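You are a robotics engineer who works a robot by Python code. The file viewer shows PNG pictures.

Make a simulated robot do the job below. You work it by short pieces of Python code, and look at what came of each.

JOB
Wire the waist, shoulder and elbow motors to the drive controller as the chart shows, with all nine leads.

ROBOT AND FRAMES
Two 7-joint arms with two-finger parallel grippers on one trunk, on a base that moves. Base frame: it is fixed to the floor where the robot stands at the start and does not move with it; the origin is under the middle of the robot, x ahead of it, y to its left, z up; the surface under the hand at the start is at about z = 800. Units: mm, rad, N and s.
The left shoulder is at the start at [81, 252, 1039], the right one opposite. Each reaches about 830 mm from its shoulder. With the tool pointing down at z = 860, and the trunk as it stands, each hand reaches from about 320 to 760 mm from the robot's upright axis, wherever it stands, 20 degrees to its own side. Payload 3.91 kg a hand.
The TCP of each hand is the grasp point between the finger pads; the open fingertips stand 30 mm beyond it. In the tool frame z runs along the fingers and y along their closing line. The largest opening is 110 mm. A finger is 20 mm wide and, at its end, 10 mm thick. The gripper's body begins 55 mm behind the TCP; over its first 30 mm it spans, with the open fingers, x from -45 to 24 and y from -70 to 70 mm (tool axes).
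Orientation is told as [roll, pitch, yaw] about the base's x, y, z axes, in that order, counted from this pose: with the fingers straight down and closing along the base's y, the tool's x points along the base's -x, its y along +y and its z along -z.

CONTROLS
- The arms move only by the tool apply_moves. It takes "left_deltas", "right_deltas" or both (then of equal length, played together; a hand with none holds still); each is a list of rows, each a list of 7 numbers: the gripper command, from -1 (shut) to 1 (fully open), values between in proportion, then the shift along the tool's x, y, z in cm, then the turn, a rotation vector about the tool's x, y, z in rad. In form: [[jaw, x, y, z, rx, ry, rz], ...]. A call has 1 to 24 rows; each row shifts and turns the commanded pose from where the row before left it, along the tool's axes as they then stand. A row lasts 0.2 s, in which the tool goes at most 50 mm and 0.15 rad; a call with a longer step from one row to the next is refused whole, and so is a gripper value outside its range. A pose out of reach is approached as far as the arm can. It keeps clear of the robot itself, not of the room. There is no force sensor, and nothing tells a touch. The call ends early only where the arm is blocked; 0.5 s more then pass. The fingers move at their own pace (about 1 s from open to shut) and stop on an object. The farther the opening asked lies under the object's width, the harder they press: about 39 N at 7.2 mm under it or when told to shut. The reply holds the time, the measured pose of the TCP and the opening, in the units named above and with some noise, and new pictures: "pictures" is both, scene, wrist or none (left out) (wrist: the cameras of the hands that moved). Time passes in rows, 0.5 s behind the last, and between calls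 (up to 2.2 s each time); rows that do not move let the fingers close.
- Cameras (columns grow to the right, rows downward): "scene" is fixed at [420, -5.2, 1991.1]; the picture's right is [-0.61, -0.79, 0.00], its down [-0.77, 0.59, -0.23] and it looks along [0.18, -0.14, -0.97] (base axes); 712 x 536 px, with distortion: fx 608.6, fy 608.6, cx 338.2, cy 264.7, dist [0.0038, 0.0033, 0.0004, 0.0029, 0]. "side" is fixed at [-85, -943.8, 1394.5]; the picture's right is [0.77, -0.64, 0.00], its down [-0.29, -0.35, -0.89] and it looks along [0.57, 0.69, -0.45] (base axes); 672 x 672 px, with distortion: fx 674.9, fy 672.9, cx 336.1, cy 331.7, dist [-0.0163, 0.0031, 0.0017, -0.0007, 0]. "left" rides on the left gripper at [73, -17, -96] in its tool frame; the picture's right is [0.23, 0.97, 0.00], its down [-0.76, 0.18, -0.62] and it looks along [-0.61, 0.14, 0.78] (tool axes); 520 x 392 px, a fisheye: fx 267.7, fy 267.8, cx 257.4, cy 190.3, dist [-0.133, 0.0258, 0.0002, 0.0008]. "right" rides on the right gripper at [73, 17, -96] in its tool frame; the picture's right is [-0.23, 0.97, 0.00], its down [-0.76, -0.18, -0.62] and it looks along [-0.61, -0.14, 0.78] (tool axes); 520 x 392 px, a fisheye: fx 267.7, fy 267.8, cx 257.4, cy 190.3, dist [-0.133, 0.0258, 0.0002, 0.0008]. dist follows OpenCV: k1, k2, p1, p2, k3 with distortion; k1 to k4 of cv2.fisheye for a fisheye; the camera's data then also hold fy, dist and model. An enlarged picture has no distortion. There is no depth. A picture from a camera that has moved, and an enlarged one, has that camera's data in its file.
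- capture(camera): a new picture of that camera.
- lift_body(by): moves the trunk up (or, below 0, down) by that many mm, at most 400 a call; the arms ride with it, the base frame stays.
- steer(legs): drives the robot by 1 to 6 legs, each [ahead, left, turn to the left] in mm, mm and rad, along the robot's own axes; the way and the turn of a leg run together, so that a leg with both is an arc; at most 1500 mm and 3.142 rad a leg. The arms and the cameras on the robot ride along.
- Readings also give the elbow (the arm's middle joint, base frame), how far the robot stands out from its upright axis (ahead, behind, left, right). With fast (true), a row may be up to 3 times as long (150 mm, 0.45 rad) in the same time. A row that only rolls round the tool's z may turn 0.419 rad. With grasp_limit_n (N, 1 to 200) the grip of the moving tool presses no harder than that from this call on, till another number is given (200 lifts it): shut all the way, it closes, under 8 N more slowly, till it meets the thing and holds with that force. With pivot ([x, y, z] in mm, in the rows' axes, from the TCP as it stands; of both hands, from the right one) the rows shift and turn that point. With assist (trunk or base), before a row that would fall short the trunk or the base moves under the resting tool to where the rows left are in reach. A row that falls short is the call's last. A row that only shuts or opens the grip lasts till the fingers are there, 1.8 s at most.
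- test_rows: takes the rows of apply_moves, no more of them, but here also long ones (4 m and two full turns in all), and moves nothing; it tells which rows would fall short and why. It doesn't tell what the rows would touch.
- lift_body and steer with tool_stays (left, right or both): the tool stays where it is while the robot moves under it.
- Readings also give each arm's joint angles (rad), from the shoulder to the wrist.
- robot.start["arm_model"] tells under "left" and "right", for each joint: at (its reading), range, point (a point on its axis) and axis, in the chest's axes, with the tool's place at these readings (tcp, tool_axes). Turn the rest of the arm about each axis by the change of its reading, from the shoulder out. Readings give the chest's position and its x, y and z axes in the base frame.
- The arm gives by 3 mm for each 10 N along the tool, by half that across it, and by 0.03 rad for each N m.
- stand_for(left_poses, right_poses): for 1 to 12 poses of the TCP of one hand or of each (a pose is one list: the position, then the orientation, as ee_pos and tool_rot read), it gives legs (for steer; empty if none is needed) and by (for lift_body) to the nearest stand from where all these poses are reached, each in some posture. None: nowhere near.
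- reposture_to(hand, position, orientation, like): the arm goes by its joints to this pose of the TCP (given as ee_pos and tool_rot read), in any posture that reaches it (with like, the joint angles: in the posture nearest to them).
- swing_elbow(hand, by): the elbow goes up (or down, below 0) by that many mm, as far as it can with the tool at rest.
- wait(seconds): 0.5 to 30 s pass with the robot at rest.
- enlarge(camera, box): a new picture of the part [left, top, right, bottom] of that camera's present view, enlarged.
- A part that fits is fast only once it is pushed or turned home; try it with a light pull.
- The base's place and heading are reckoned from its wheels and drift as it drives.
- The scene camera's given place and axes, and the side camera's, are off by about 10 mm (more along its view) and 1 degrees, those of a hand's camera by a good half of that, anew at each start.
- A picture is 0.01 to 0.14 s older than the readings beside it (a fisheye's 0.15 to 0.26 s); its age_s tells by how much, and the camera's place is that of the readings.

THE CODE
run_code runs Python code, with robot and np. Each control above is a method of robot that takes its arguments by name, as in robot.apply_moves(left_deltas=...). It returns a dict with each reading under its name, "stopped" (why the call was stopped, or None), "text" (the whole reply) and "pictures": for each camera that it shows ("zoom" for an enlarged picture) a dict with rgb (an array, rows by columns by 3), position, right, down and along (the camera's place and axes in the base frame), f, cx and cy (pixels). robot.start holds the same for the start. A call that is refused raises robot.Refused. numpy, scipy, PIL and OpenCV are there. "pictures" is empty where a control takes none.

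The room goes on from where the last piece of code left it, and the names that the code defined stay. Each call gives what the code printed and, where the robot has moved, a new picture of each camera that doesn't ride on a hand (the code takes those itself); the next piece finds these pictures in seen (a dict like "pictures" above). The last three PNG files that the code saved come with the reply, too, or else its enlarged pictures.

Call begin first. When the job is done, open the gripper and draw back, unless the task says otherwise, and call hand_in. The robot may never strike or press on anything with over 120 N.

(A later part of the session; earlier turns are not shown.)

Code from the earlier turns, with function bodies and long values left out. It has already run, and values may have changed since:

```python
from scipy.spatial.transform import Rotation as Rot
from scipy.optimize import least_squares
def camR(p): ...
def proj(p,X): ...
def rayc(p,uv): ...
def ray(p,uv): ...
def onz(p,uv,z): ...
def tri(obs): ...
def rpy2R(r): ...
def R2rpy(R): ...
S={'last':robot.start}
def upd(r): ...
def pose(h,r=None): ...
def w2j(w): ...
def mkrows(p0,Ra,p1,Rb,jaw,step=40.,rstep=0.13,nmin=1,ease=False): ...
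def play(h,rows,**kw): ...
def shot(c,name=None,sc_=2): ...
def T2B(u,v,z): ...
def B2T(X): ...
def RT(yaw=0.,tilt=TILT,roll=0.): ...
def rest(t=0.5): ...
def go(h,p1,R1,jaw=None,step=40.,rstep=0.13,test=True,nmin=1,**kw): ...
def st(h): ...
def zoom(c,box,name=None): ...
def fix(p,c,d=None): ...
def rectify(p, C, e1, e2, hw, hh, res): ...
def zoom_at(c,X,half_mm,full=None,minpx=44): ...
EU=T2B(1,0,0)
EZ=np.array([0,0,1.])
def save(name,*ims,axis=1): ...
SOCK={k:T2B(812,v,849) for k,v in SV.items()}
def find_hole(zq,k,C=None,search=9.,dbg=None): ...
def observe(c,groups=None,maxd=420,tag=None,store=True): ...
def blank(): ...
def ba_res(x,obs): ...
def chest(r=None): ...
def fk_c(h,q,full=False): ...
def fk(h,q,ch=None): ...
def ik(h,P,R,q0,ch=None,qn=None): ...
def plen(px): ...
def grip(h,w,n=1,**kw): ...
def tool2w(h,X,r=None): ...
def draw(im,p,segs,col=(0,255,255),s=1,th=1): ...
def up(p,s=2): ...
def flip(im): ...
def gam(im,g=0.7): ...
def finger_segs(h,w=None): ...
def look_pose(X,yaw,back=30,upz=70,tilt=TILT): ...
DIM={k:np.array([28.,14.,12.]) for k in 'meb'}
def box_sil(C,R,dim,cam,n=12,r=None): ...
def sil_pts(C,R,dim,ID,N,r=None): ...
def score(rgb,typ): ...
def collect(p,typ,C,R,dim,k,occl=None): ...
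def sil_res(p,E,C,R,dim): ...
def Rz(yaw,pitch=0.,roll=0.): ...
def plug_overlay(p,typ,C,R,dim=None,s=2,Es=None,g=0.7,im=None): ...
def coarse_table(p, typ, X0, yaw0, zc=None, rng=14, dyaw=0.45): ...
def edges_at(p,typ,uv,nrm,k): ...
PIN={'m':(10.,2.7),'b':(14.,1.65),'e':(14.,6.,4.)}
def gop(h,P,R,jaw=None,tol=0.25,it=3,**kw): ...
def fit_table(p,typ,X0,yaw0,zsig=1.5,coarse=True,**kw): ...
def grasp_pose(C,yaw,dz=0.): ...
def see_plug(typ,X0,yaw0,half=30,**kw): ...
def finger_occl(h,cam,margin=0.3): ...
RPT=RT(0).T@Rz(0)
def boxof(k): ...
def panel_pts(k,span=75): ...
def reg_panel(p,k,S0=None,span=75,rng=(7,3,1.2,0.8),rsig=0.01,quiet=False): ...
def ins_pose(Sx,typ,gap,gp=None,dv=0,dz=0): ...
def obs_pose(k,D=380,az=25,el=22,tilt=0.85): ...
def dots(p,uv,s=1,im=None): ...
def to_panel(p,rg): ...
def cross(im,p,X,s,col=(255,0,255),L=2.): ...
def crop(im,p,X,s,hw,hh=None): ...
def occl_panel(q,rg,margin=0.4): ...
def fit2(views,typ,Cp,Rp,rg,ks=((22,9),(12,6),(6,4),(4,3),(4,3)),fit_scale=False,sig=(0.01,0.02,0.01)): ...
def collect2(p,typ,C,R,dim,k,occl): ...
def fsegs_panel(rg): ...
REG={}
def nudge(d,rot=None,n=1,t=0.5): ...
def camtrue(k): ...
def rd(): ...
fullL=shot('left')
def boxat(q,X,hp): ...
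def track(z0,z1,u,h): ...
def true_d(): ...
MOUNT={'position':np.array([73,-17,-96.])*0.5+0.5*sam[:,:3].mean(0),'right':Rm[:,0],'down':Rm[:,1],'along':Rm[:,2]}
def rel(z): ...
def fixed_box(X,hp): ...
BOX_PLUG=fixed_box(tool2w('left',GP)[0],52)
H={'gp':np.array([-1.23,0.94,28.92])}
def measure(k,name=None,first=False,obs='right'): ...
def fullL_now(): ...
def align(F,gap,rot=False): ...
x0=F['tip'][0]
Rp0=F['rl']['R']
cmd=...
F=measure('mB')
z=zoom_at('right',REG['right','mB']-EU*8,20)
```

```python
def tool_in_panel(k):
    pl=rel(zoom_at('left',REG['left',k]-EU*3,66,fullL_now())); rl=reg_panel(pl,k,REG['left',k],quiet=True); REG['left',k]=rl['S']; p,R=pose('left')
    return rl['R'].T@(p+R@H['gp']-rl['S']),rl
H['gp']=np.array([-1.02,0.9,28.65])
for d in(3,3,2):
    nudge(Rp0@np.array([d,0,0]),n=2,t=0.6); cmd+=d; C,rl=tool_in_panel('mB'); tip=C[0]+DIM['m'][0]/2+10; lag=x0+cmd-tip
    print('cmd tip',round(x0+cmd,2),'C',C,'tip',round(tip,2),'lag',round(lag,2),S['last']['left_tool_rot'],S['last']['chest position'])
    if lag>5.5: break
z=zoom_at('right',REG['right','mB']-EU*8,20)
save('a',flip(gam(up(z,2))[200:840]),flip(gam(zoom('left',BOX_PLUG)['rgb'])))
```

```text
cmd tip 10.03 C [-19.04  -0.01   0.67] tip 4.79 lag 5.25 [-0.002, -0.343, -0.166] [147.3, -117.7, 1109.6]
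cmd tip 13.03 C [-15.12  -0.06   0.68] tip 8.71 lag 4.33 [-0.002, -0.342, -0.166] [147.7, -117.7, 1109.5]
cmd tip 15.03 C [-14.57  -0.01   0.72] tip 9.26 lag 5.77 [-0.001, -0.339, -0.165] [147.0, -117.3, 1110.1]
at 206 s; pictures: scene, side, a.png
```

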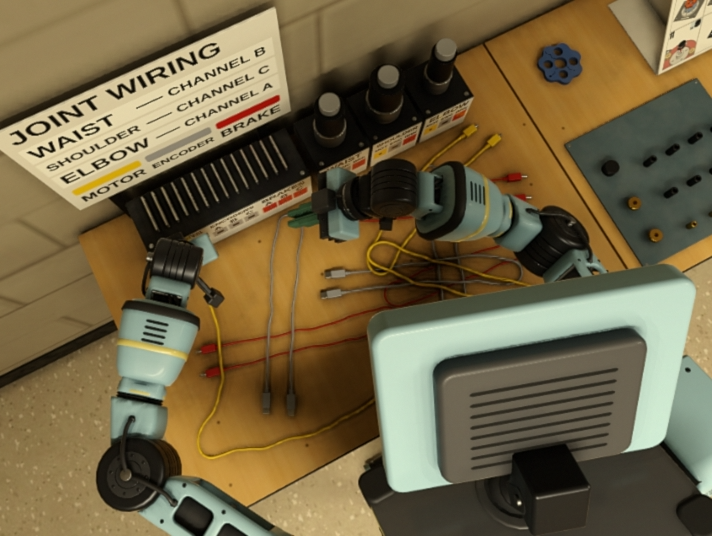

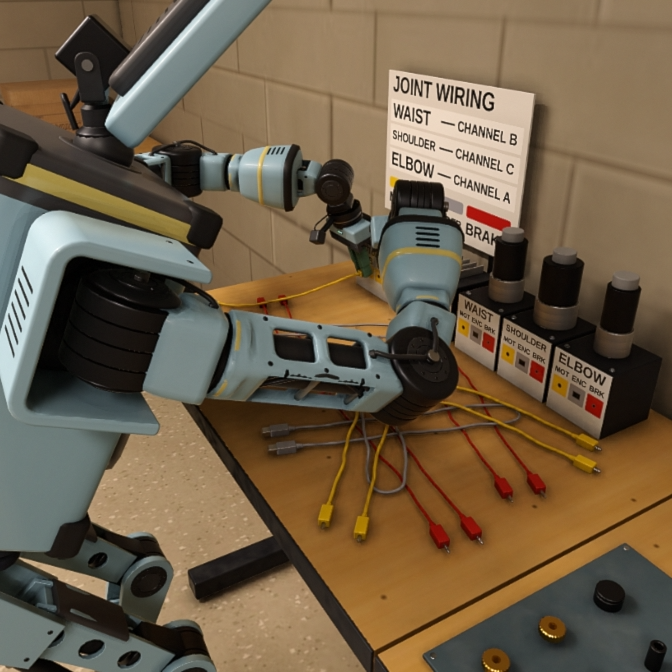

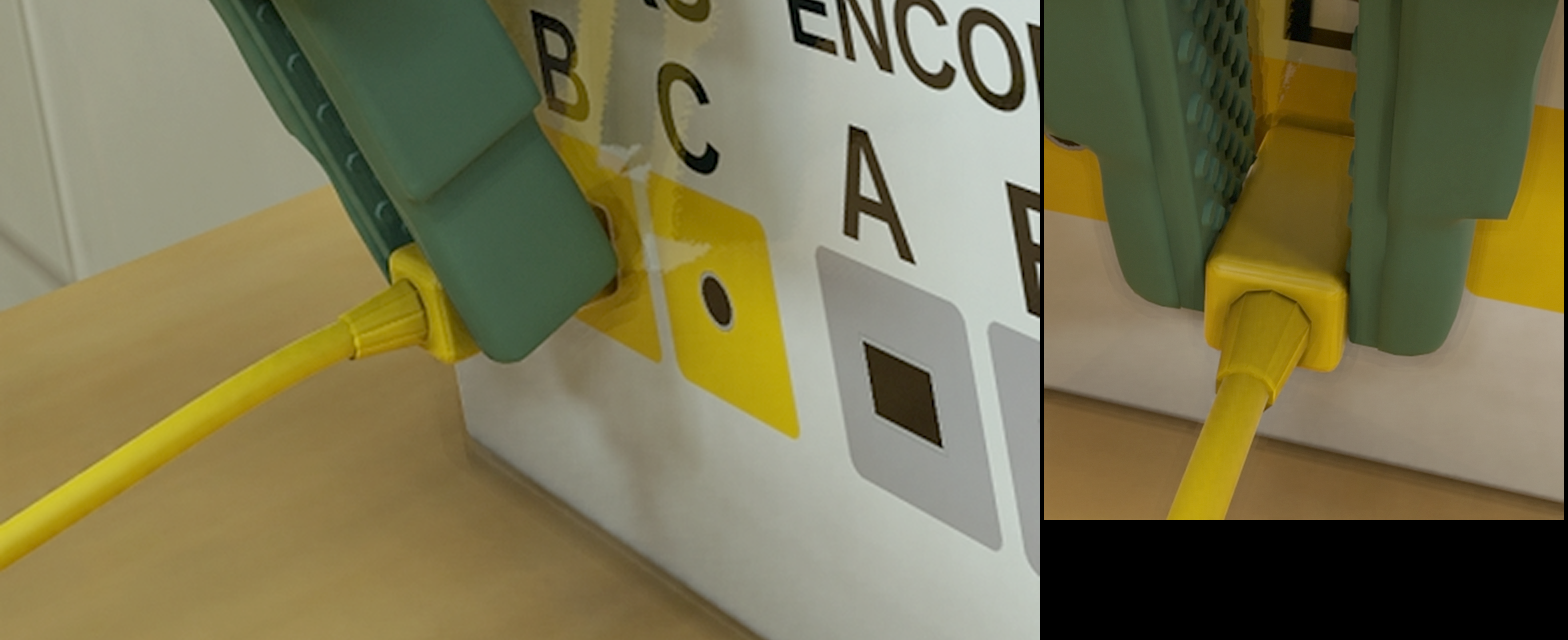

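```python
for d in(2,2,-5,-4,-2):
    nudge(Rp0@np.array([d,0,0]),n=2,t=0.6); cmd+=d; C,rl=tool_in_panel('mB'); tip=C[0]+DIM['m'][0]/2+10; lag=x0+cmd-tip
    print('cmd tip',round(x0+cmd,2),'C',C,'tip',round(tip,2),'lag',round(lag,2),S['last']['left_tool_rot'],S['last']['chest position'])
z=zoom_at('right',REG['right','mB']-EU*8,20)
save('a',flip(gam(up(z,2))[200:840]),flip(gam(zoom('left',BOX_PLUG)['rgb'])))
```

```text
cmd tip 17.03 C [-14.52  -0.09   0.78] tip 9.3 lag 7.73 [0.0, -0.336, -0.166] [146.4, -117.1, 1110.1]
cmd tip 19.03 C [-14.55  -0.01   0.83] tip 9.27 lag 9.76 [0.0, -0.335, -0.166] [145.9, -117.5, 1110.5]
cmd tip 14.03 C [-14.55  -0.04   0.65] tip 9.28 lag 4.75 [-0.002, -0.342, -0.166] [146.8, -117.4, 1109.4]
cmd tip 10.03 C [-14.54  -0.02   0.47] tip 9.29 lag 0.74 [-0.004, -0.352, -0.165] [147.8, -117.0, 1109.8]
cmd tip 8.03 C [-14.54  -0.     0.42] tip 9.28 lag -1.25 [-0.004, -0.354, -0.165] [148.5, -117.2, 1109.8]
at 212 s; pictures: scene, side, a.png
```

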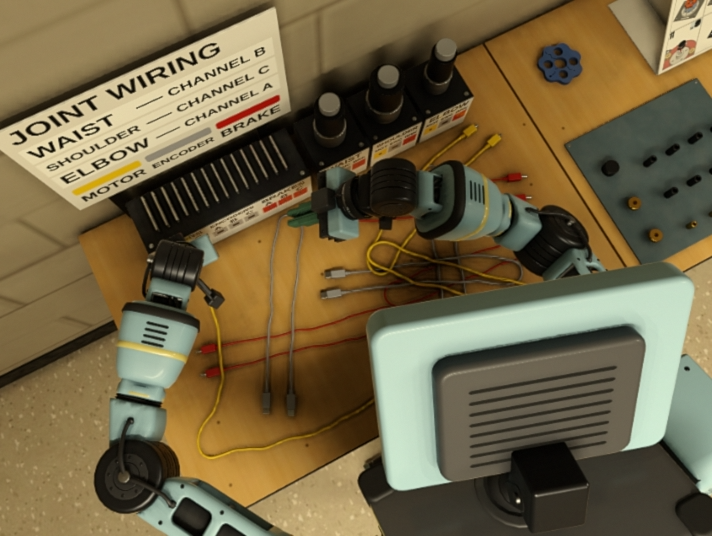

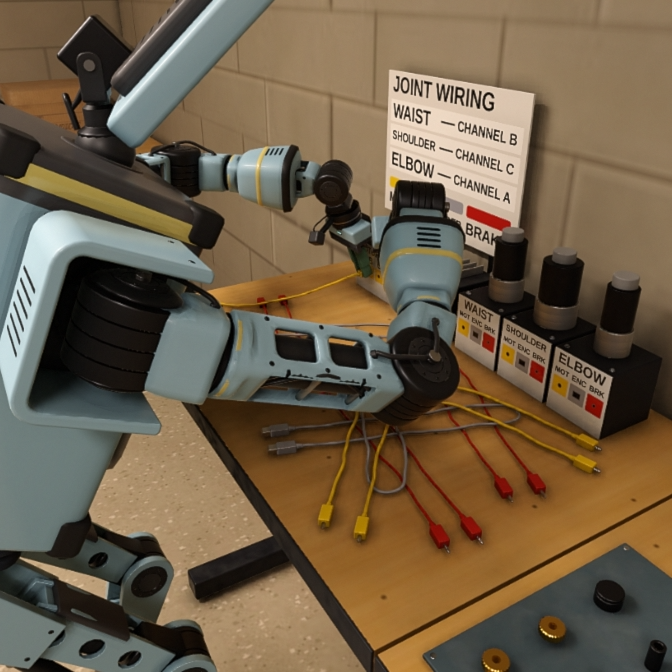

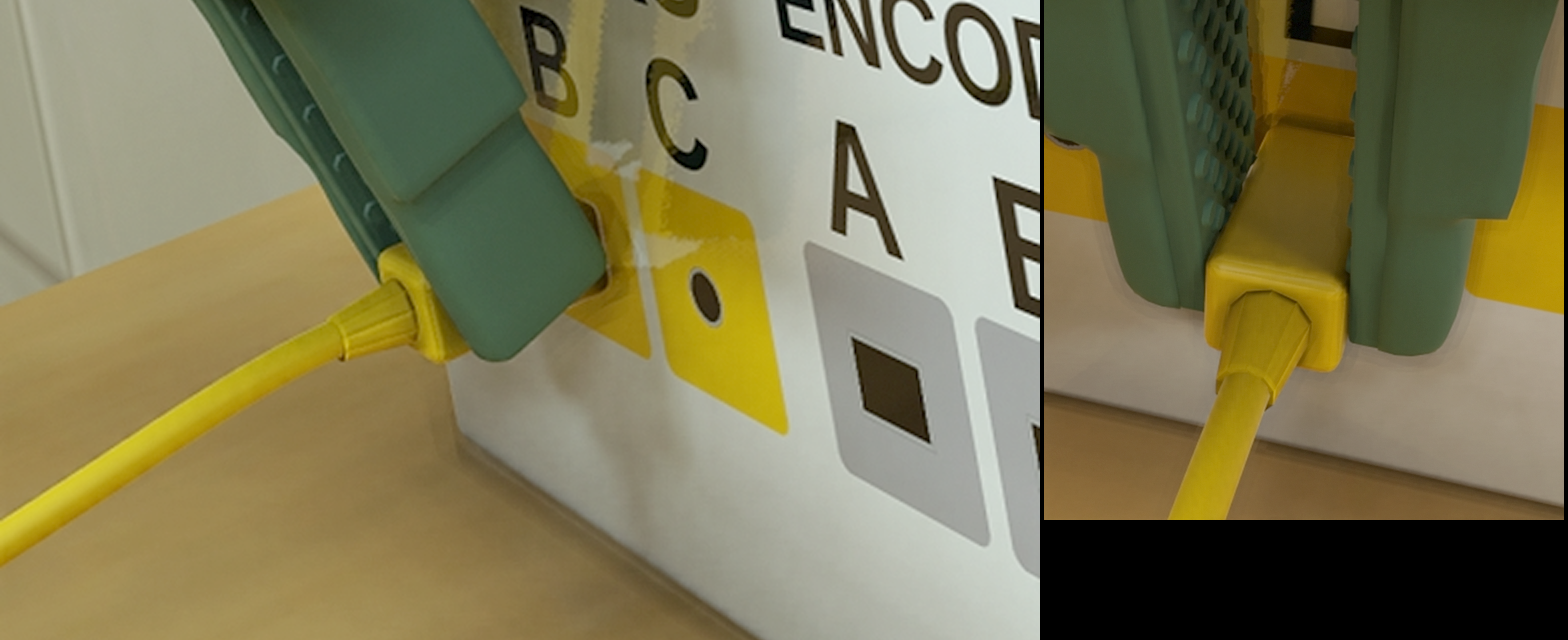

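```python
nudge(Rp0@np.array([1.5,0,0]),t=0.5)
grip('left',22); rest(0.5); st('left')
p,R=pose('left'); nudge(-R[:,2]*35,n=3,t=0.6)
def seated(k,name='a',obs='right'):
    typ=k[0]
    pl=rel(zoom_at('left',REG['left',k]-EU*3,60,fullL_now())); rl=reg_panel(pl,k,REG['left',k],quiet=True)
    pl2=rel(zoom_at('left',rl['S']-EU*14,20,fullL_now()))
    pr=fix(zoom_at(obs,REG[obs,k]-EU*14,60),obs); rr=reg_panel(pr,k,REG[obs,k],quiet=True)
    ql=to_panel(pl2,rl); qr=to_panel(pr,rr)
    F=fit2([ql,qr],typ,np.array([-14.5,0,0]),np.eye(3),rl,ks=((12,6),(6,4),(4,3),(4,3)),sig=(0.05,0.05,0.02))
    a=plug_overlay(ql,typ,F['C'],F['R'],s=1,Es=F['Es'][0]); b=gam(up(qr,3))
    F['im']=[flip(crop(a,ql,F['C'],1,170,200)),flip(crop(b,qr,F['C'],3,340,200))]
    if name: save(name,*F['im'])
    return F
F=seated('mB')
```

```text
left uvz [780.43 183.68 874.7 ] rpy [-0.003, -0.354, 0.006] w 21.7 q [1.988, 0.7, -1.546, 1.372, 1.274, -1.241, 0.723] elb [ 455.  354. 1071.] t 213.5
fit2 C [-14.28   0.48   0.06] rot [0.032, 0.015, 0.038] tip [ 9.53  1.39 -0.29] scale 1.000 n [63, 57] med 0.097
at 215 s; pictures: scene, side, a.png
```

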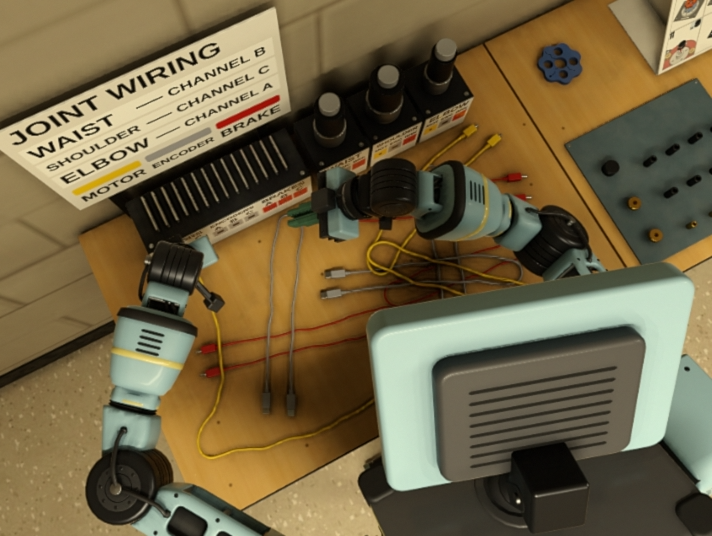

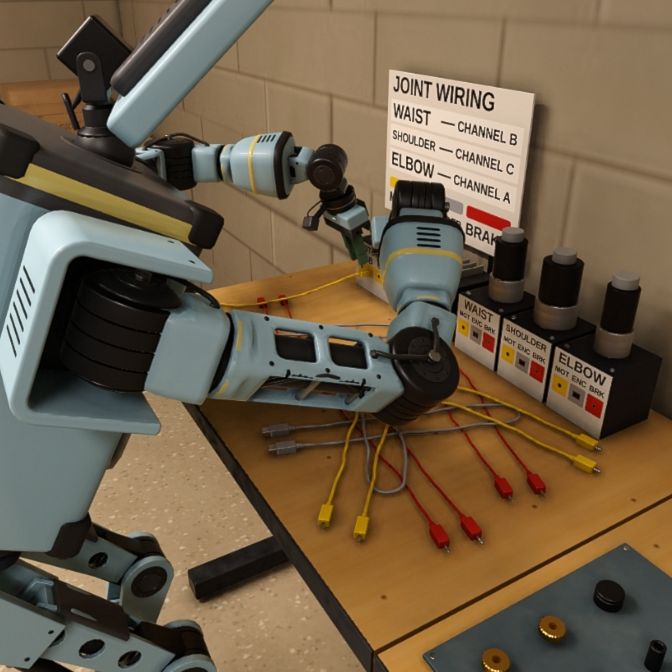

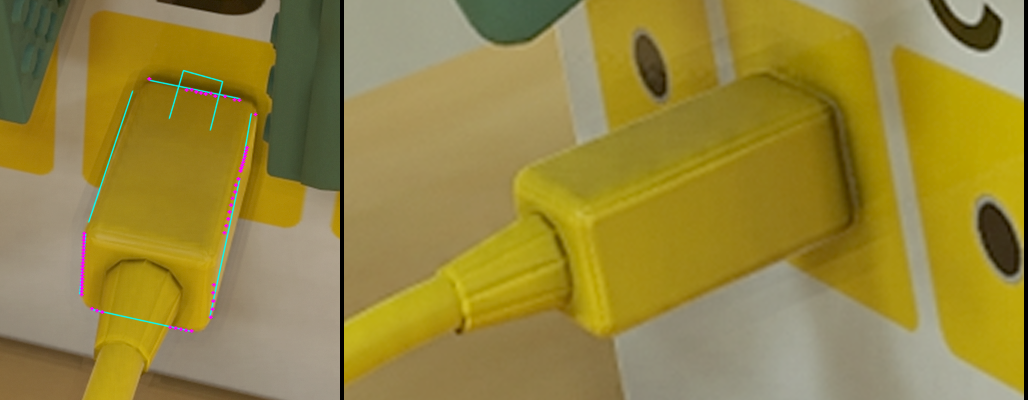

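```python
def overview(name='a',s=2):
    q=rel(shot('left')); save(name,flip(gam(up(q,s),0.8))); return q
def unflip(q,x,y,s=2): Hh,Ww=q['rgb'].shape[:2]; return np.array([(Ww*s-1-x+0.5)/s-0.5,(Hh*s-1-y+0.5)/s-0.5])
go('left',T2B(700,170,960),RT(0),jaw=w2j(60))
go('right',*obs_pose('mW')); st('right')
go('left',T2B(500,40,930),RT(-1.2)); st('left')
r=upd(robot.lift_body(by=50)); print(r['stopped'],B2T(r['chest position']))
go('left',T2B(420,10,900),RT(-1.3)); rest(); st('left'); st('right')
ov=overview()
```

```text
right uvz [ 723.2  -338.78  983.9 ] rpy [-0.003, -0.85, 1.139] w 6.3 q [1.485, 0.778, -0.574, 1.569, 1.597, -1.367, -0.607] elb [ 401. -565.  976.] t 218.3
left uvz [498.47  38.79 930.1 ] rpy [0.002, -0.353, -1.202] w 59.7 q [2.046, 0.895, -1.485, 2.37, 1.485, -1.286, 0.286] elb [ 413.  401. 1094.] t 220.8
None [ 153.85  -90.54 1158.7 ]
left uvz [422.21   9.08 899.9 ] rpy [-0.0, -0.348, -1.3] w 59.7 q [1.414, 0.777, -1.258, 2.512, 1.103, -1.494, 0.314] elb [ 391.  378. 1012.] t 223.6
right uvz [ 723.02 -339.52 1034.1 ] rpy [0.005, -0.853, 1.131] w 6.3 q [1.361, 0.667, -0.421, 1.515, 1.487, -1.482, -0.639] elb [ 404. -541. 1009.] t 223.6
at 224 s; pictures: scene, side, a.png
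```

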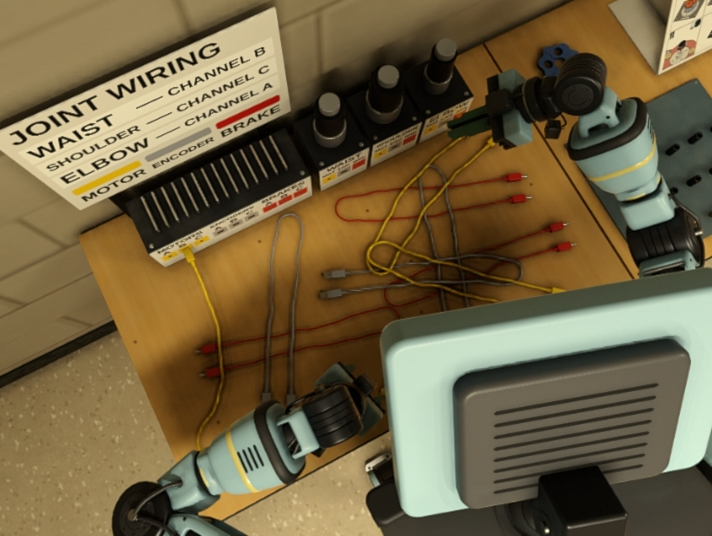

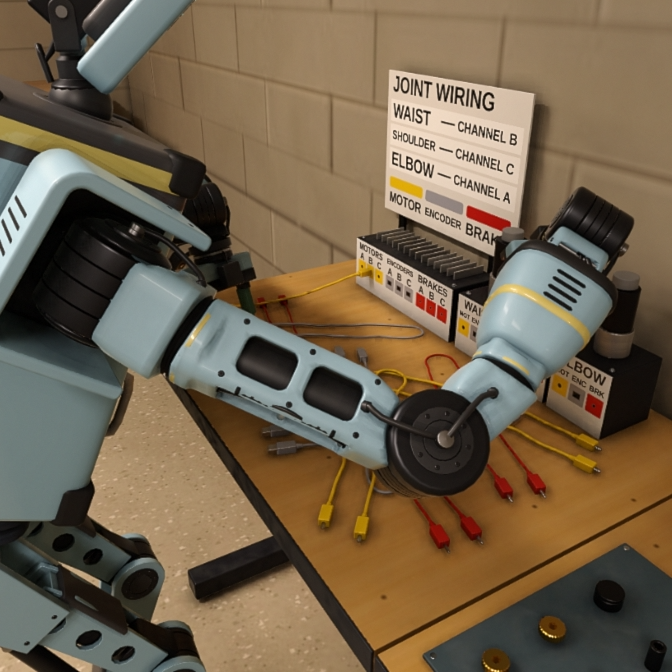

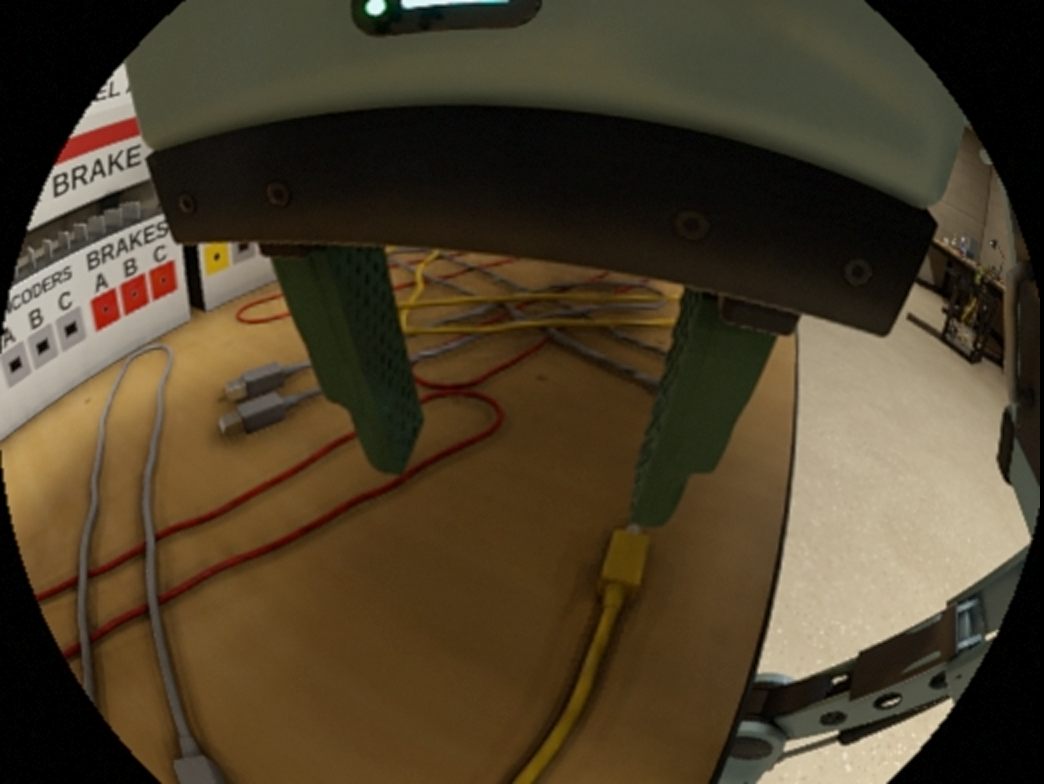

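```python
def locate(q,xy,xy2,z=806.5):
    A,B=onz(q,[unflip(q,*xy),unflip(q,*xy2)],z); d=B2T(B-A); return A,np.arctan2(d[1],d[0])
def see_plug(typ,X0,yaw0,half=30,**kw):
    p=rel(zoom_at('left',np.array(X0),half,fullL_now())); f=fit_table(p,typ,X0,yaw0,**kw)
    print('plug',B2T(f['C']),'yaw %.3f med %.2f n %d sc %.2f'%(f['yaw'],f['med'],f['n'],f['sc']))
    f['im']=flip(plug_overlay(p,typ,f['C'],Rz(f['yaw']),Es=f['E'],s=1,g=0.6)); f['p']=p
    return f
X,yw=locate(ov,(624,562),(633,530)); print(B2T(X),yw)
f=see_plug('m',X,yw); save('a',f['im'])
p,R=pose('left')
for dz in(25,0):
    q,e=ik('left',*grasp_pose(f['C'],f['yaw'],dz),np.array(S['last']['left_joint angles'])); print(q,e)
```

```text
[396.06 -43.07 806.5 ] -1.416114892547257
plug [396.76 -43.42 804.74] yaw -1.402 med 0.37 n 61 sc 0.69
[ 1.34  0.63 -1.4   2.45  0.93 -1.48  0.29] 0.00047312480558728883
[ 1.29  0.64 -1.43  2.41  0.86 -1.44  0.26] 0.0005943622231353223
at 224 s; pictures: a.png
```

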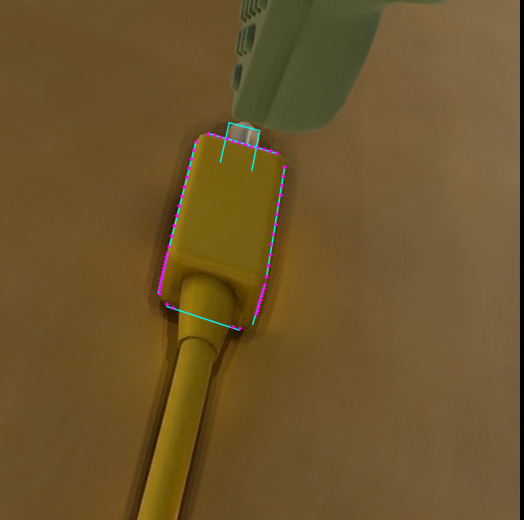

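```python
GP=np.array([-0.8,0.8,28.5]); ZT=799.5
def elbow_ok(h='left',zmin=960):
    e=B2T(S['last'][h+'_elbow'])
    if e[2]<zmin:
        upd(robot.swing_elbow(hand=h,by=float(zmin+60-e[2]))); print('elbow',h,e.round(),'->',B2T(S['last'][h+'_elbow']).round())
def near_yaw(yw,ref): return ref+(yw-ref+np.pi)%(2*np.pi)-np.pi
def hover(typ,X,yw,dz=25,w=32,**kw):
    go('left',*grasp_pose(X,yw,dz),jaw=w2j(w),step=30); elbow_ok(); rest(0.6)
    return see_plug(typ,X,yw,**kw)
def grab(typ,f,w=32):
    go('left',*grasp_pose(f['C'],f['yaw'],9),jaw=w2j(w),step=15); rest(0.6); f=see_plug(typ,f['C'],f['yaw'],coarse=False)
    assert f['med']<0.8 and f['n']>35
    go('left',*grasp_pose(f['C'],f['yaw'],0),step=6); rest(0.6); f=see_plug(typ,f['C'],f['yaw'],coarse=False)
    p,R=pose('left'); g=R.T@(f['C']-p); e=R@(g-GP)
    if np.linalg.norm(e)>1.1 and np.linalg.norm(e)<5:
        nudge(e,t=0.6); f=see_plug(typ,f['C'],f['yaw'],coarse=False); p,R=pose('left'); g=R.T@(f['C']-p)
    print('before closing, in tool',g); assert np.linalg.norm(g-GP)<2.5
    grip('left',0); rest(0.5); wd=S['last']['left_width']; print('width',wd); assert 12.8<wd<15.2
    H['gp']=np.array([g[0],0.9,g[2]]); nudge(EZ*25,n=2,t=0.6)
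    ph=rel(zoom('left',BOX_PLUG)); p,R=pose('left'); H['ref']=ph
    return [f['im'],flip(plug_overlay(ph,typ,p+R@H['gp'],R@RPT,s=1,g=0.6))]
f=hover('m',f['C'],f['yaw']); st('left')
ims=grab('m',f); st('left'); save('a',*ims)
```

```text
plug [397.38 -43.51 804.64] yaw -1.406 med 0.21 n 64 sc 0.73
left uvz [393.49 -32.01 855.9 ] rpy [-0.001, -0.348, -1.401] w 31.6 q [1.33, 0.632, -1.395, 2.461, 0.923, -1.492, 0.298] elb [399. 336. 973.] t 225.2
plug [396.65 -43.62 805.67] yaw -1.409 med 0.32 n 61 sc 1.00
plug [396.92 -44.08 805.52] yaw -1.411 med 0.37 n 63 sc 1.00
plug [397.06 -43.36 805.15] yaw -1.411 med 0.42 n 59 sc 1.00
before closing, in tool [-0.83  0.03 28.39]
width 13.9
left uvz [395.12 -33.86 857.4 ] rpy [0.0, -0.359, -1.411] w 13.9 q [1.325, 0.637, -1.388, 2.459, 0.923, -1.48, 0.281] elb [396. 335. 972.] t 231.7
at 232 s; pictures: scene, side, a.png
```

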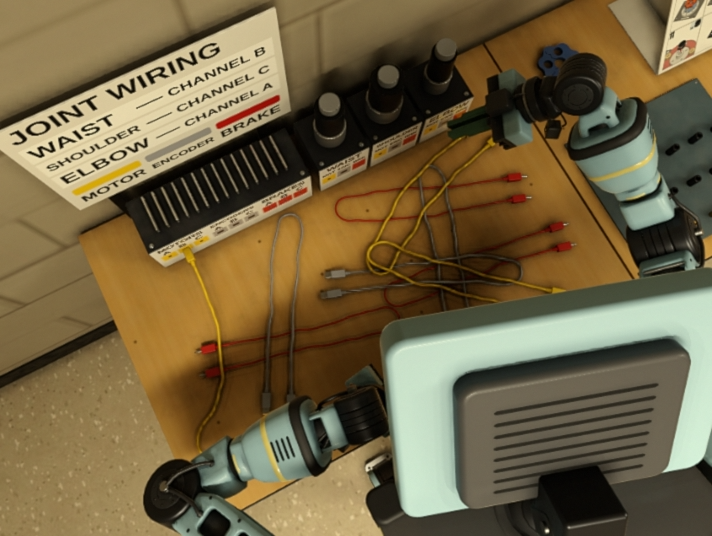

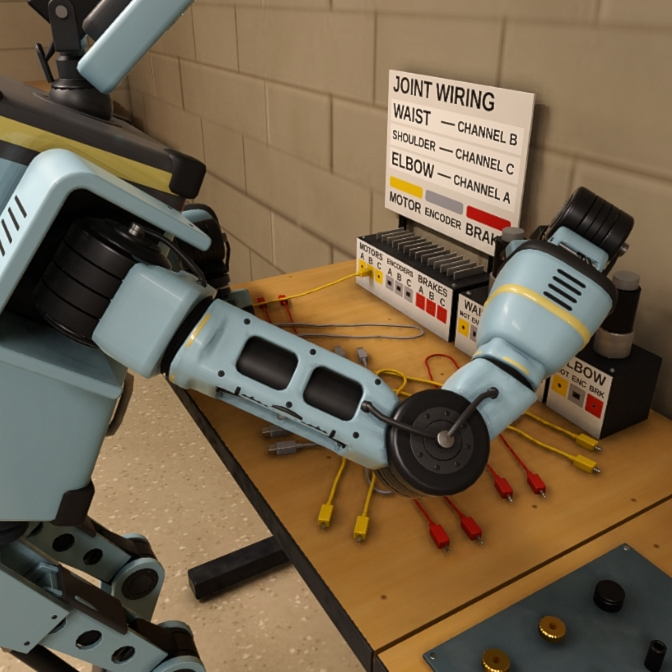

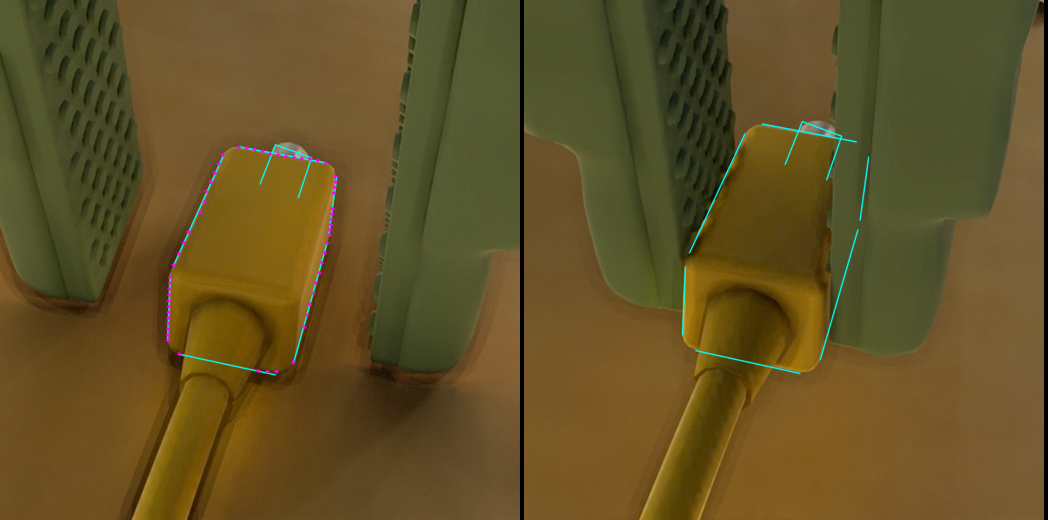

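```python
def approach(k,gap=12):
    Sx=REG.get(('left',k),SOCK[k]); P,R=ins_pose(Sx,k[0],gap+22,H['gp'])
    go('left',P+EZ*25-EU*15,R,step=25); elbow_ok(); go('left',P,R,step=15); rest(0.6)
    pl=rel(zoom_at('left',Sx,66,fullL_now())); rl=reg_panel(pl,k,Sx,rng=(12,7,3,1.2,0.8)); REG['left',k]=rl['S']
    R=rl['R']@RPT.T; P=rl['S']-rl['R'][:,0]*(DIM[k[0]][0]/2+PIN[k[0]][0]+gap)-R@H['gp']
    go('left',P,R,step=12); rest(0.6); st('left')
go('left',T2B(440,-60,1000),RT(-1.2),step=25); go('left',T2B(560,-130,1020),RT(-0.6),step=25)
r=upd(robot.lift_body(by=-70)); print(r['stopped'],B2T(r['chest position']))
go('right',*obs_pose('mW')); elbow_ok('right'); 
approach('mW'); F=measure('mW','a',True)
```

```text
None [ 168.77  -91.11 1089.9 ]
elbow right [ 416. -537.  931.] -> [ 396. -599. 1025.]
panel mW [ 808.44 -123.65  848.2 ] rot [-0.006, 0.01, 0.009] n 67 med 0.023
left uvz [ 761.93 -122.94  875.6 ] rpy [-0.004, -0.348, 0.009] w 13.9 q [1.864, -0.047, -1.19, 1.04, 0.86, -1.569, 0.976] elb [ 512.  118. 1007.] t 244.2
fit2 C [-33.93   1.03   0.13] rot [0.0, 0.001, -0.002] tip [-10.1    0.99   0.1 ] scale 1.000 n [36, 25] med 0.026
   in hand [-0.94  0.96 28.31] | panel L [ 806.4 -122.6  848.9] 61 0.02 R 108 0.02
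at 244 s; pictures: scene, side, a.png
```

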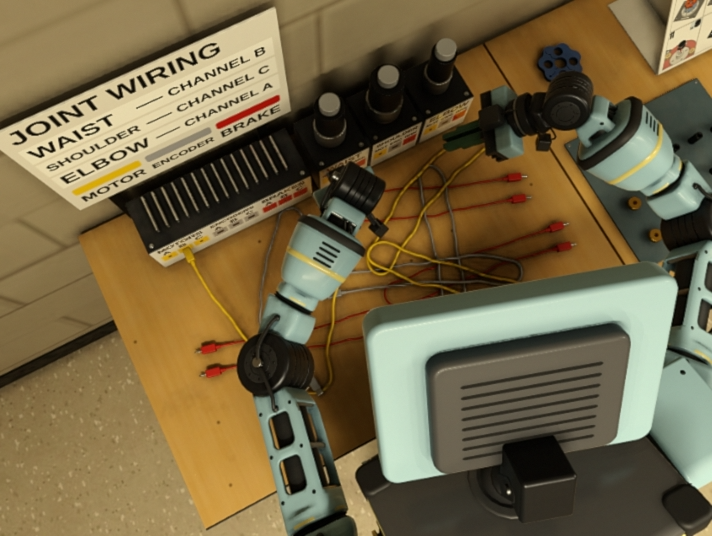

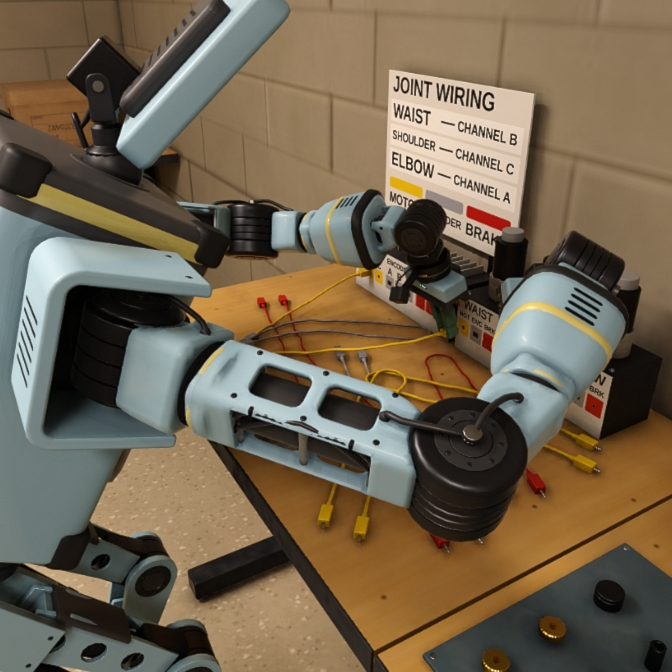

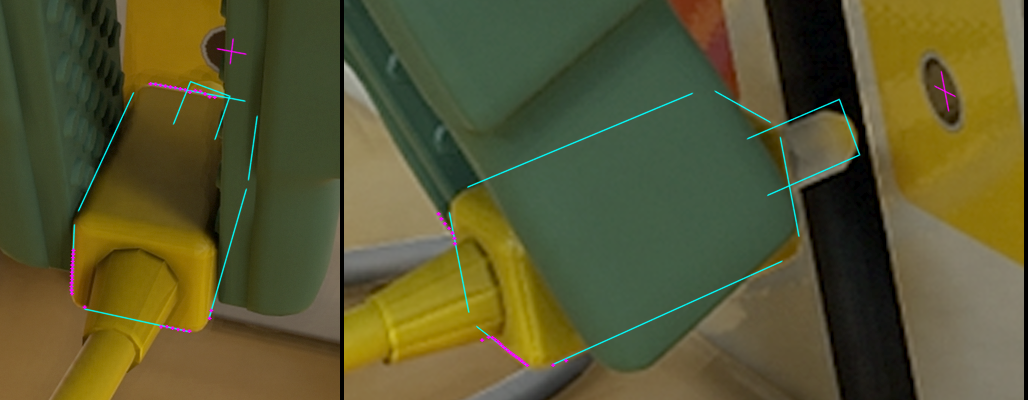

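```python
def tip_now(k):
    C,rl=tool_in_panel(k); p,R=pose('left'); Rp=rl['R'].T@R@RPT
    return C,C+Rp[:,0]*(DIM[k[0]][0]/2+PIN[k[0]][0]),rl
def line_up(k,tol=0.45):
    C,tip,rl=tip_now(k); gaps=[5.,2.,3.5,1.8,3.5,1.8,3.5,1.8]
    for g in gaps:
        d=np.array([-g,0,0])-tip; nudge(rl['R']@d,n=max(1,int(np.ceil(np.linalg.norm(d)/8))),t=0.6); C,tip,rl=tip_now(k)
        print('  tip',tip,rl['n'])
        if g<4 and np.hypot(*tip[1:])<tol: break
    return C,tip,rl
def push_home(k,C,tip,rl,maxlag=8.5):
    Rp0=rl['R']; x0=C[0]; cmd=0; L=PIN[k[0]][0]; lat=-tip[1:]*0.7; prev=C[0]; stall=0
    steps=[-tip[0]+3.0]+[3.5]*10
    for i,d in enumerate(steps):
        if C[0]>-15.3: d=2.0
        nudge(Rp0@np.array([d,*(lat if i==0 else (0,0))]),n=2,t=0.6); cmd+=d; C,tip,rl=tip_now(k); lag=x0+cmd-C[0]
        print('  push C',C,'in %.1f lag %.1f pitch'%(tip[0],lag),S['last']['left_tool_rot'][1])
        if tip[0]<1.6 and lag>4.5: print('MISSED'); nudge(Rp0@np.array([-lag-5,0,0]),n=3); return False
        stall=stall+1 if C[0]-prev<0.25 else 0; prev=C[0]
        if (C[0]>-15.6 and stall>=1 and lag>6) or lag>maxlag: break
    Ch=C[0]
    nudge(Rp0@np.array([-lag-1.8,0,0]),n=3,t=0.6); C,tip,rl=tip_now(k); print('  light pull C',C,S['last']['left_tool_rot'][1])
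    nudge(Rp0@np.array([2.0,0,0]),t=0.5)
    return Ch>-15.4 and abs(C[0]-Ch)<0.4
def let_go(k,w=22):
    grip('left',w); rest(0.5); p,R=pose('left'); nudge(-R[:,2]*35,n=3,t=0.6)
H['gp']=(H['gp']+F['gp'])/2
ok=push_home('mW',*line_up('mW')); print(ok)
if ok: let_go('mW'); F=seated('mW')
```

```text
tip [-5.78 -0.83 -0.6 ] 54
  tip [-2.05  0.17  0.45] 59
  tip [-2.81 -0.35 -1.03] 55
  tip [-2.75  0.42  1.04] 62
  tip [-2.92 -0.23 -0.81] 56
  tip [-2.08 -0.79  0.15] 56
  tip [-3.87  0.14  0.64] 57
  tip [-1.72  0.21  0.06] 57
  push C [-21.63   0.03   0.4 ] in 2.2 lag 0.8 pitch -0.339
  push C [-20.42   0.47   0.87] in 3.4 lag 3.1 pitch -0.336
  push C [-18.84   0.4    1.1 ] in 5.0 lag 5.0 pitch -0.33
  push C [-14.93   0.41   0.99] in 8.9 lag 4.6 pitch -0.33
  push C [-14.72   0.36   0.95] in 9.1 lag 6.4 pitch -0.327
  light pull C [-14.81   0.37   0.58] -0.347
True
fit2 C [-14.38   0.02   0.27] rot [-0.01, 0.038, 0.002] tip [ 9.42  0.06 -0.65] scale 1.000 n [83, 69] med 0.065
at 265 s; pictures: scene, side, a.png
```

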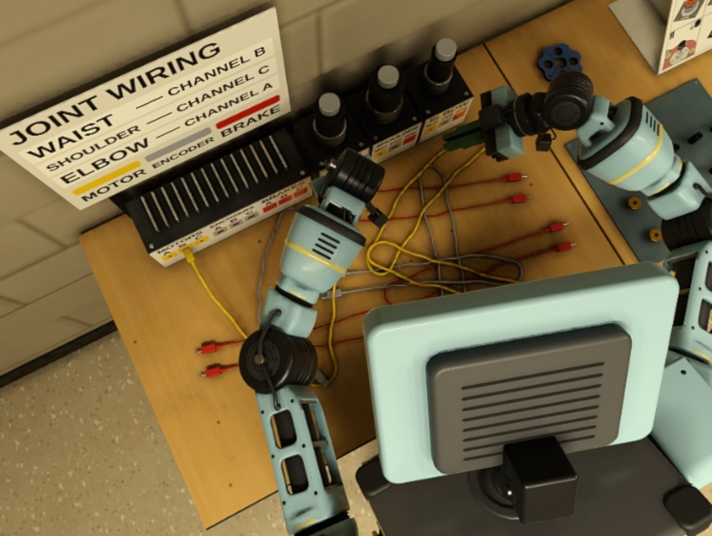

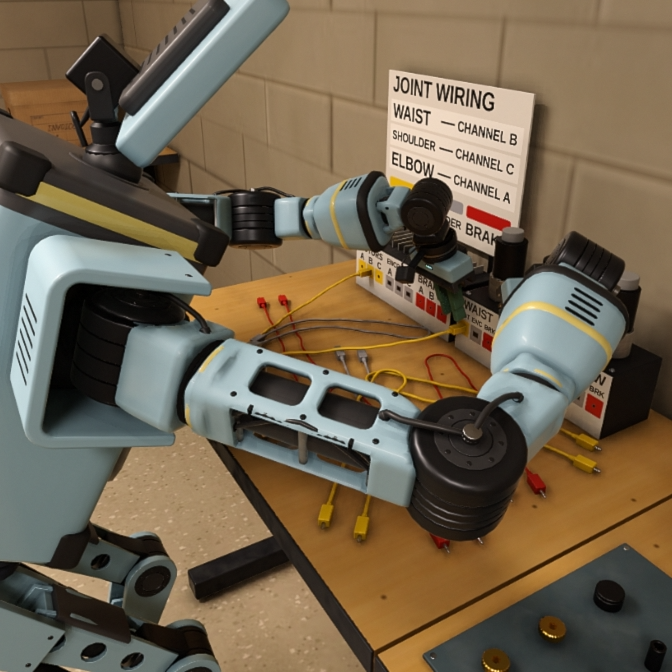

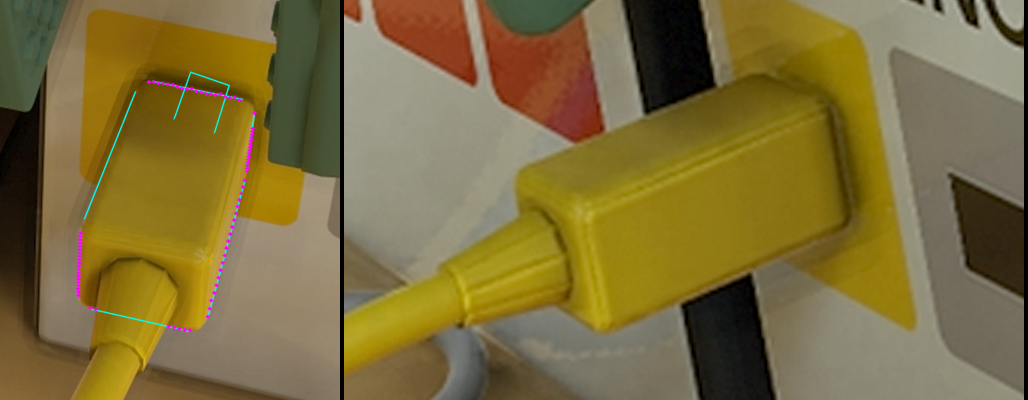

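```python
def line_up(k,gaps=(6.,3.5,5.5,2.5)):
    C,tip,rl=tip_now(k); cum=np.zeros(3); est=[tip.copy()]
    for g in gaps:
        d=np.array([-g,0,0])-(np.mean(est,0)+cum); nudge(rl['R']@d,n=max(1,int(np.ceil(np.linalg.norm(d)/8))),t=0.6); cum+=d
        C,tip,rl=tip_now(k); est.append(tip-cum)
    cm=np.mean(est,0)+cum; print('  tip',tip,'aim',cm,'spread',np.std(est,0),rl['n'])
    return C+cm-tip,(cm*2+tip)/3*[0,1,1]+cm*[1,0,0],rl
go('left',T2B(660,-60,980),RT(0),jaw=w2j(60)); go('left',T2B(600,330,1020),RT(0))
go('right',T2B(600,-420,1060),RT(1.0,0.85))
r=upd(robot.steer(legs=[[0,-250,0]])); print(r['stopped'],r['robot x, y, heading'],B2T(r['chest position']))
go('left',T2B(560,330,1020),RT(0)); st('left'); st('right')
z=zoom('scene',[170,100,600,440],'a')
```

```text
None [50.8, -359.7, -0.168] [ 168.98 -343.86 1093.2 ]
left uvz [ 558.8   331.12 1021.1 ] rpy [-0.006, -0.351, 0.002] w 59.8 q [1.874, 1.555, -0.962, 1.356, 1.562, -1.593, -0.201] elb [ 217.  241. 1091.] t 274.8
right uvz [ 599.18 -673.67 1058.3 ] rpy [-0.006, -0.852, 1.008] w 6.3 q [1.737, 1.408, -0.838, 1.974, 2.021, -1.152, -0.459] elb [ 264. -923. 1075.] t 274.8
at 275 s; pictures: scene, side, a.png
```

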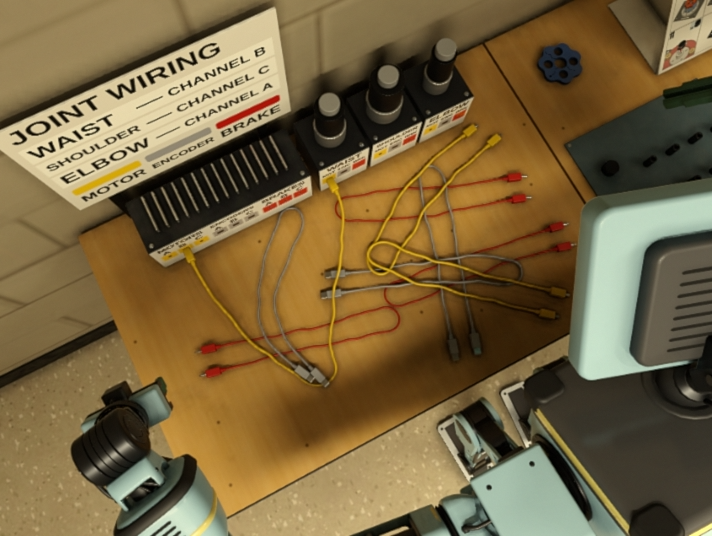

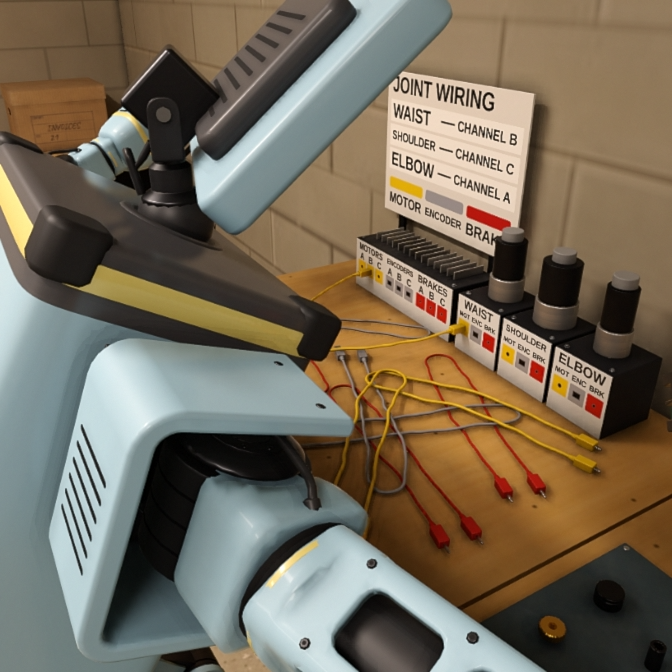

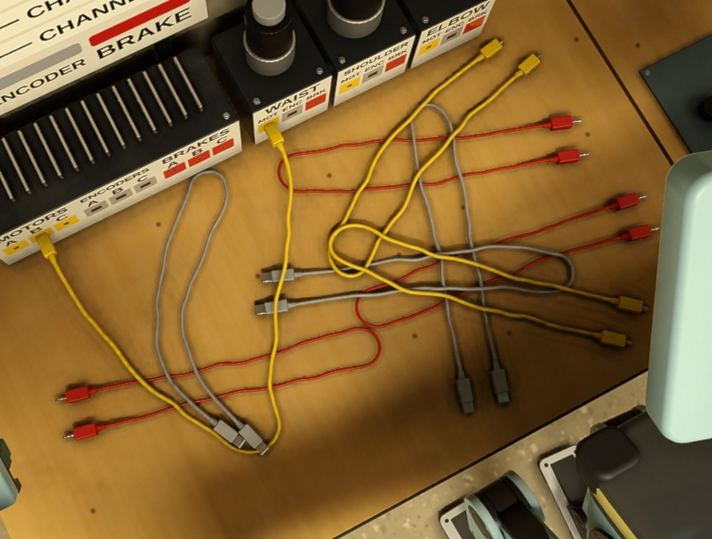

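```python
def in_hand(typ,show=True):
    ph=rel(zoom('left',BOX_PLUG)); p,R=pose('left'); g0=H['gp'].copy(); x=np.zeros(4); oc=finger_occl('left',ph['position'],0.4)
    def PR(x): return p+R@g0+R@RPT@x[:3], R@RPT@Rot.from_rotvec([0,x[3],0]).as_matrix()
    for k in(12,6,4):
        E=collect2(ph,typ,*PR(x),DIM[typ],k,oc)
        s_=least_squares(lambda x:np.r_[sil_res(ph,E,*PR(x),DIM[typ])*0.5,x/[0.6,0.15,0.3,0.012]],x,loss='cauchy',f_scale=1.0,x_scale=[1,1,1,.01]); x=s_.x
    print('in hand shift',x[:3],'pitch %.3f n %d med %.2f'%(x[3],len(E['uv']),np.median(np.abs(s_.fun[:-4]))*2))
    return g0+RPT@x[:3],flip(plug_overlay(ph,typ,*PR(x),s=1,g=0.6,Es=E))
go('left',T2B(560,0,1000),RT(-0.8)); go('left',T2B(450,-380,930),RT(-2.1)); st('left')
f=hover('m',T2B(408,-419,806),-2.18,dz=45); st('left'); save('a',f['im']); ov=overview('b',1)
```

```text
left uvz [ 451.98 -377.19  932.6 ] rpy [-0.002, -0.349, -2.097] w 59.8 q [1.901, 0.278, -1.262, 2.075, 1.621, -1.559, -0.326] elb [ 508.  -31. 1017.] t 279.8
plug [ 407.43 -422.13  805.25] yaw -2.290 med 0.23 n 64 sc 0.73
left uvz [ 410.98 -411.26  876.6 ] rpy [0.003, -0.346, -2.183] w 31.6 q [1.81, 0.178, -1.388, 2.091, 1.471, -1.496, -0.316] elb [507. -62. 986.] t 281.6
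at 282 s; pictures: scene, side, a.png, b.png
```

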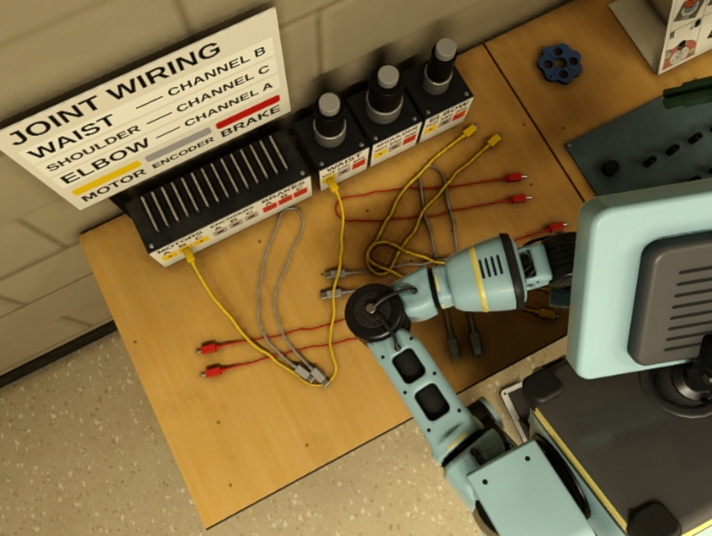

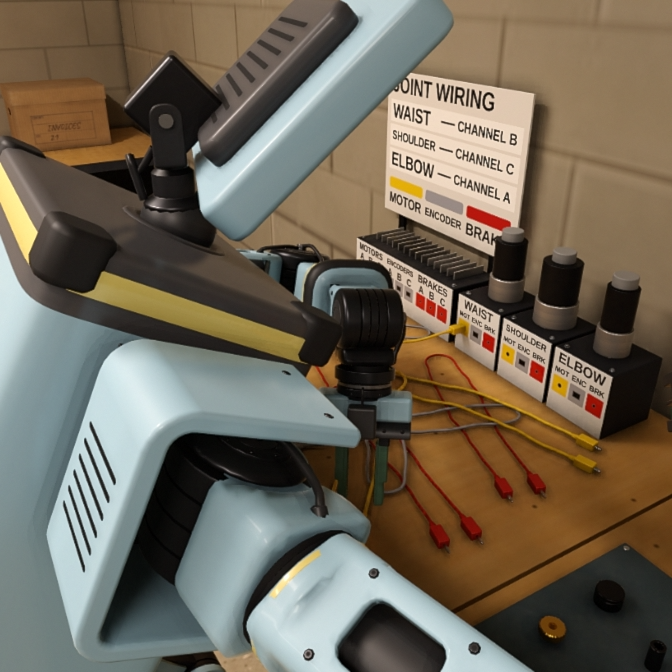

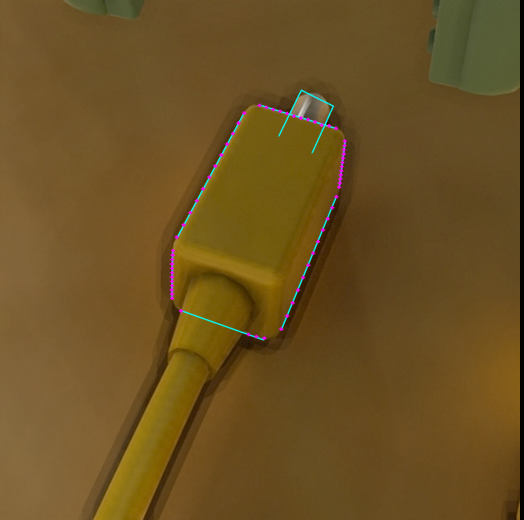

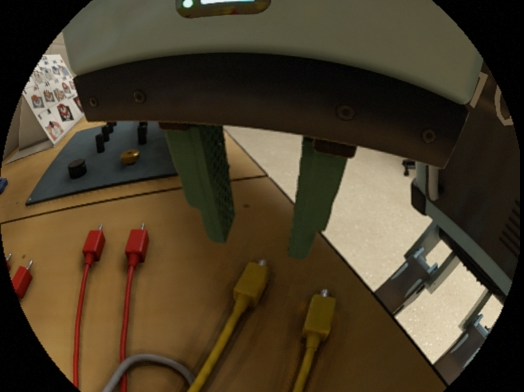

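```python
f=hover('m',f['C'],f['yaw'],dz=22,coarse=False); ims=grab('m',f); g,im=in_hand('m'); H['gp']=g
go('left',T2B(490,-340,960),RT(-1.9),step=25); go('left',T2B(620,-150,1040),RT(-1.0),step=25); go('left',T2B(660,90,980),RT(-0.1),step=25); st('left')
save('a',ims[0],im)
```

```text
plug [ 408.19 -421.75  804.87] yaw -2.293 med 0.37 n 64 sc 1.00
plug [ 407.98 -421.29  804.7 ] yaw -2.291 med 0.42 n 60 sc 1.00
plug [ 408.45 -422.28  805.9 ] yaw -2.293 med 0.31 n 55 sc 1.00
plug [ 407.85 -422.07  805.48] yaw -2.294 med 0.37 n 56 sc 1.00
before closing, in tool [-0.66  1.05 28.07]
width 13.7
in hand shift [-0.24  0.06 -0.02] pitch 0.004 n 31 med 0.25
left uvz [661.96  90.46 978.7 ] rpy [-0.004, -0.351, -0.108] w 13.7 q [1.868, 1.213, -1.037, 1.735, 1.408, -1.557, 0.368] elb [ 324.  208. 1063.] t 295.7
at 296 s; pictures: scene, side, a.png
```

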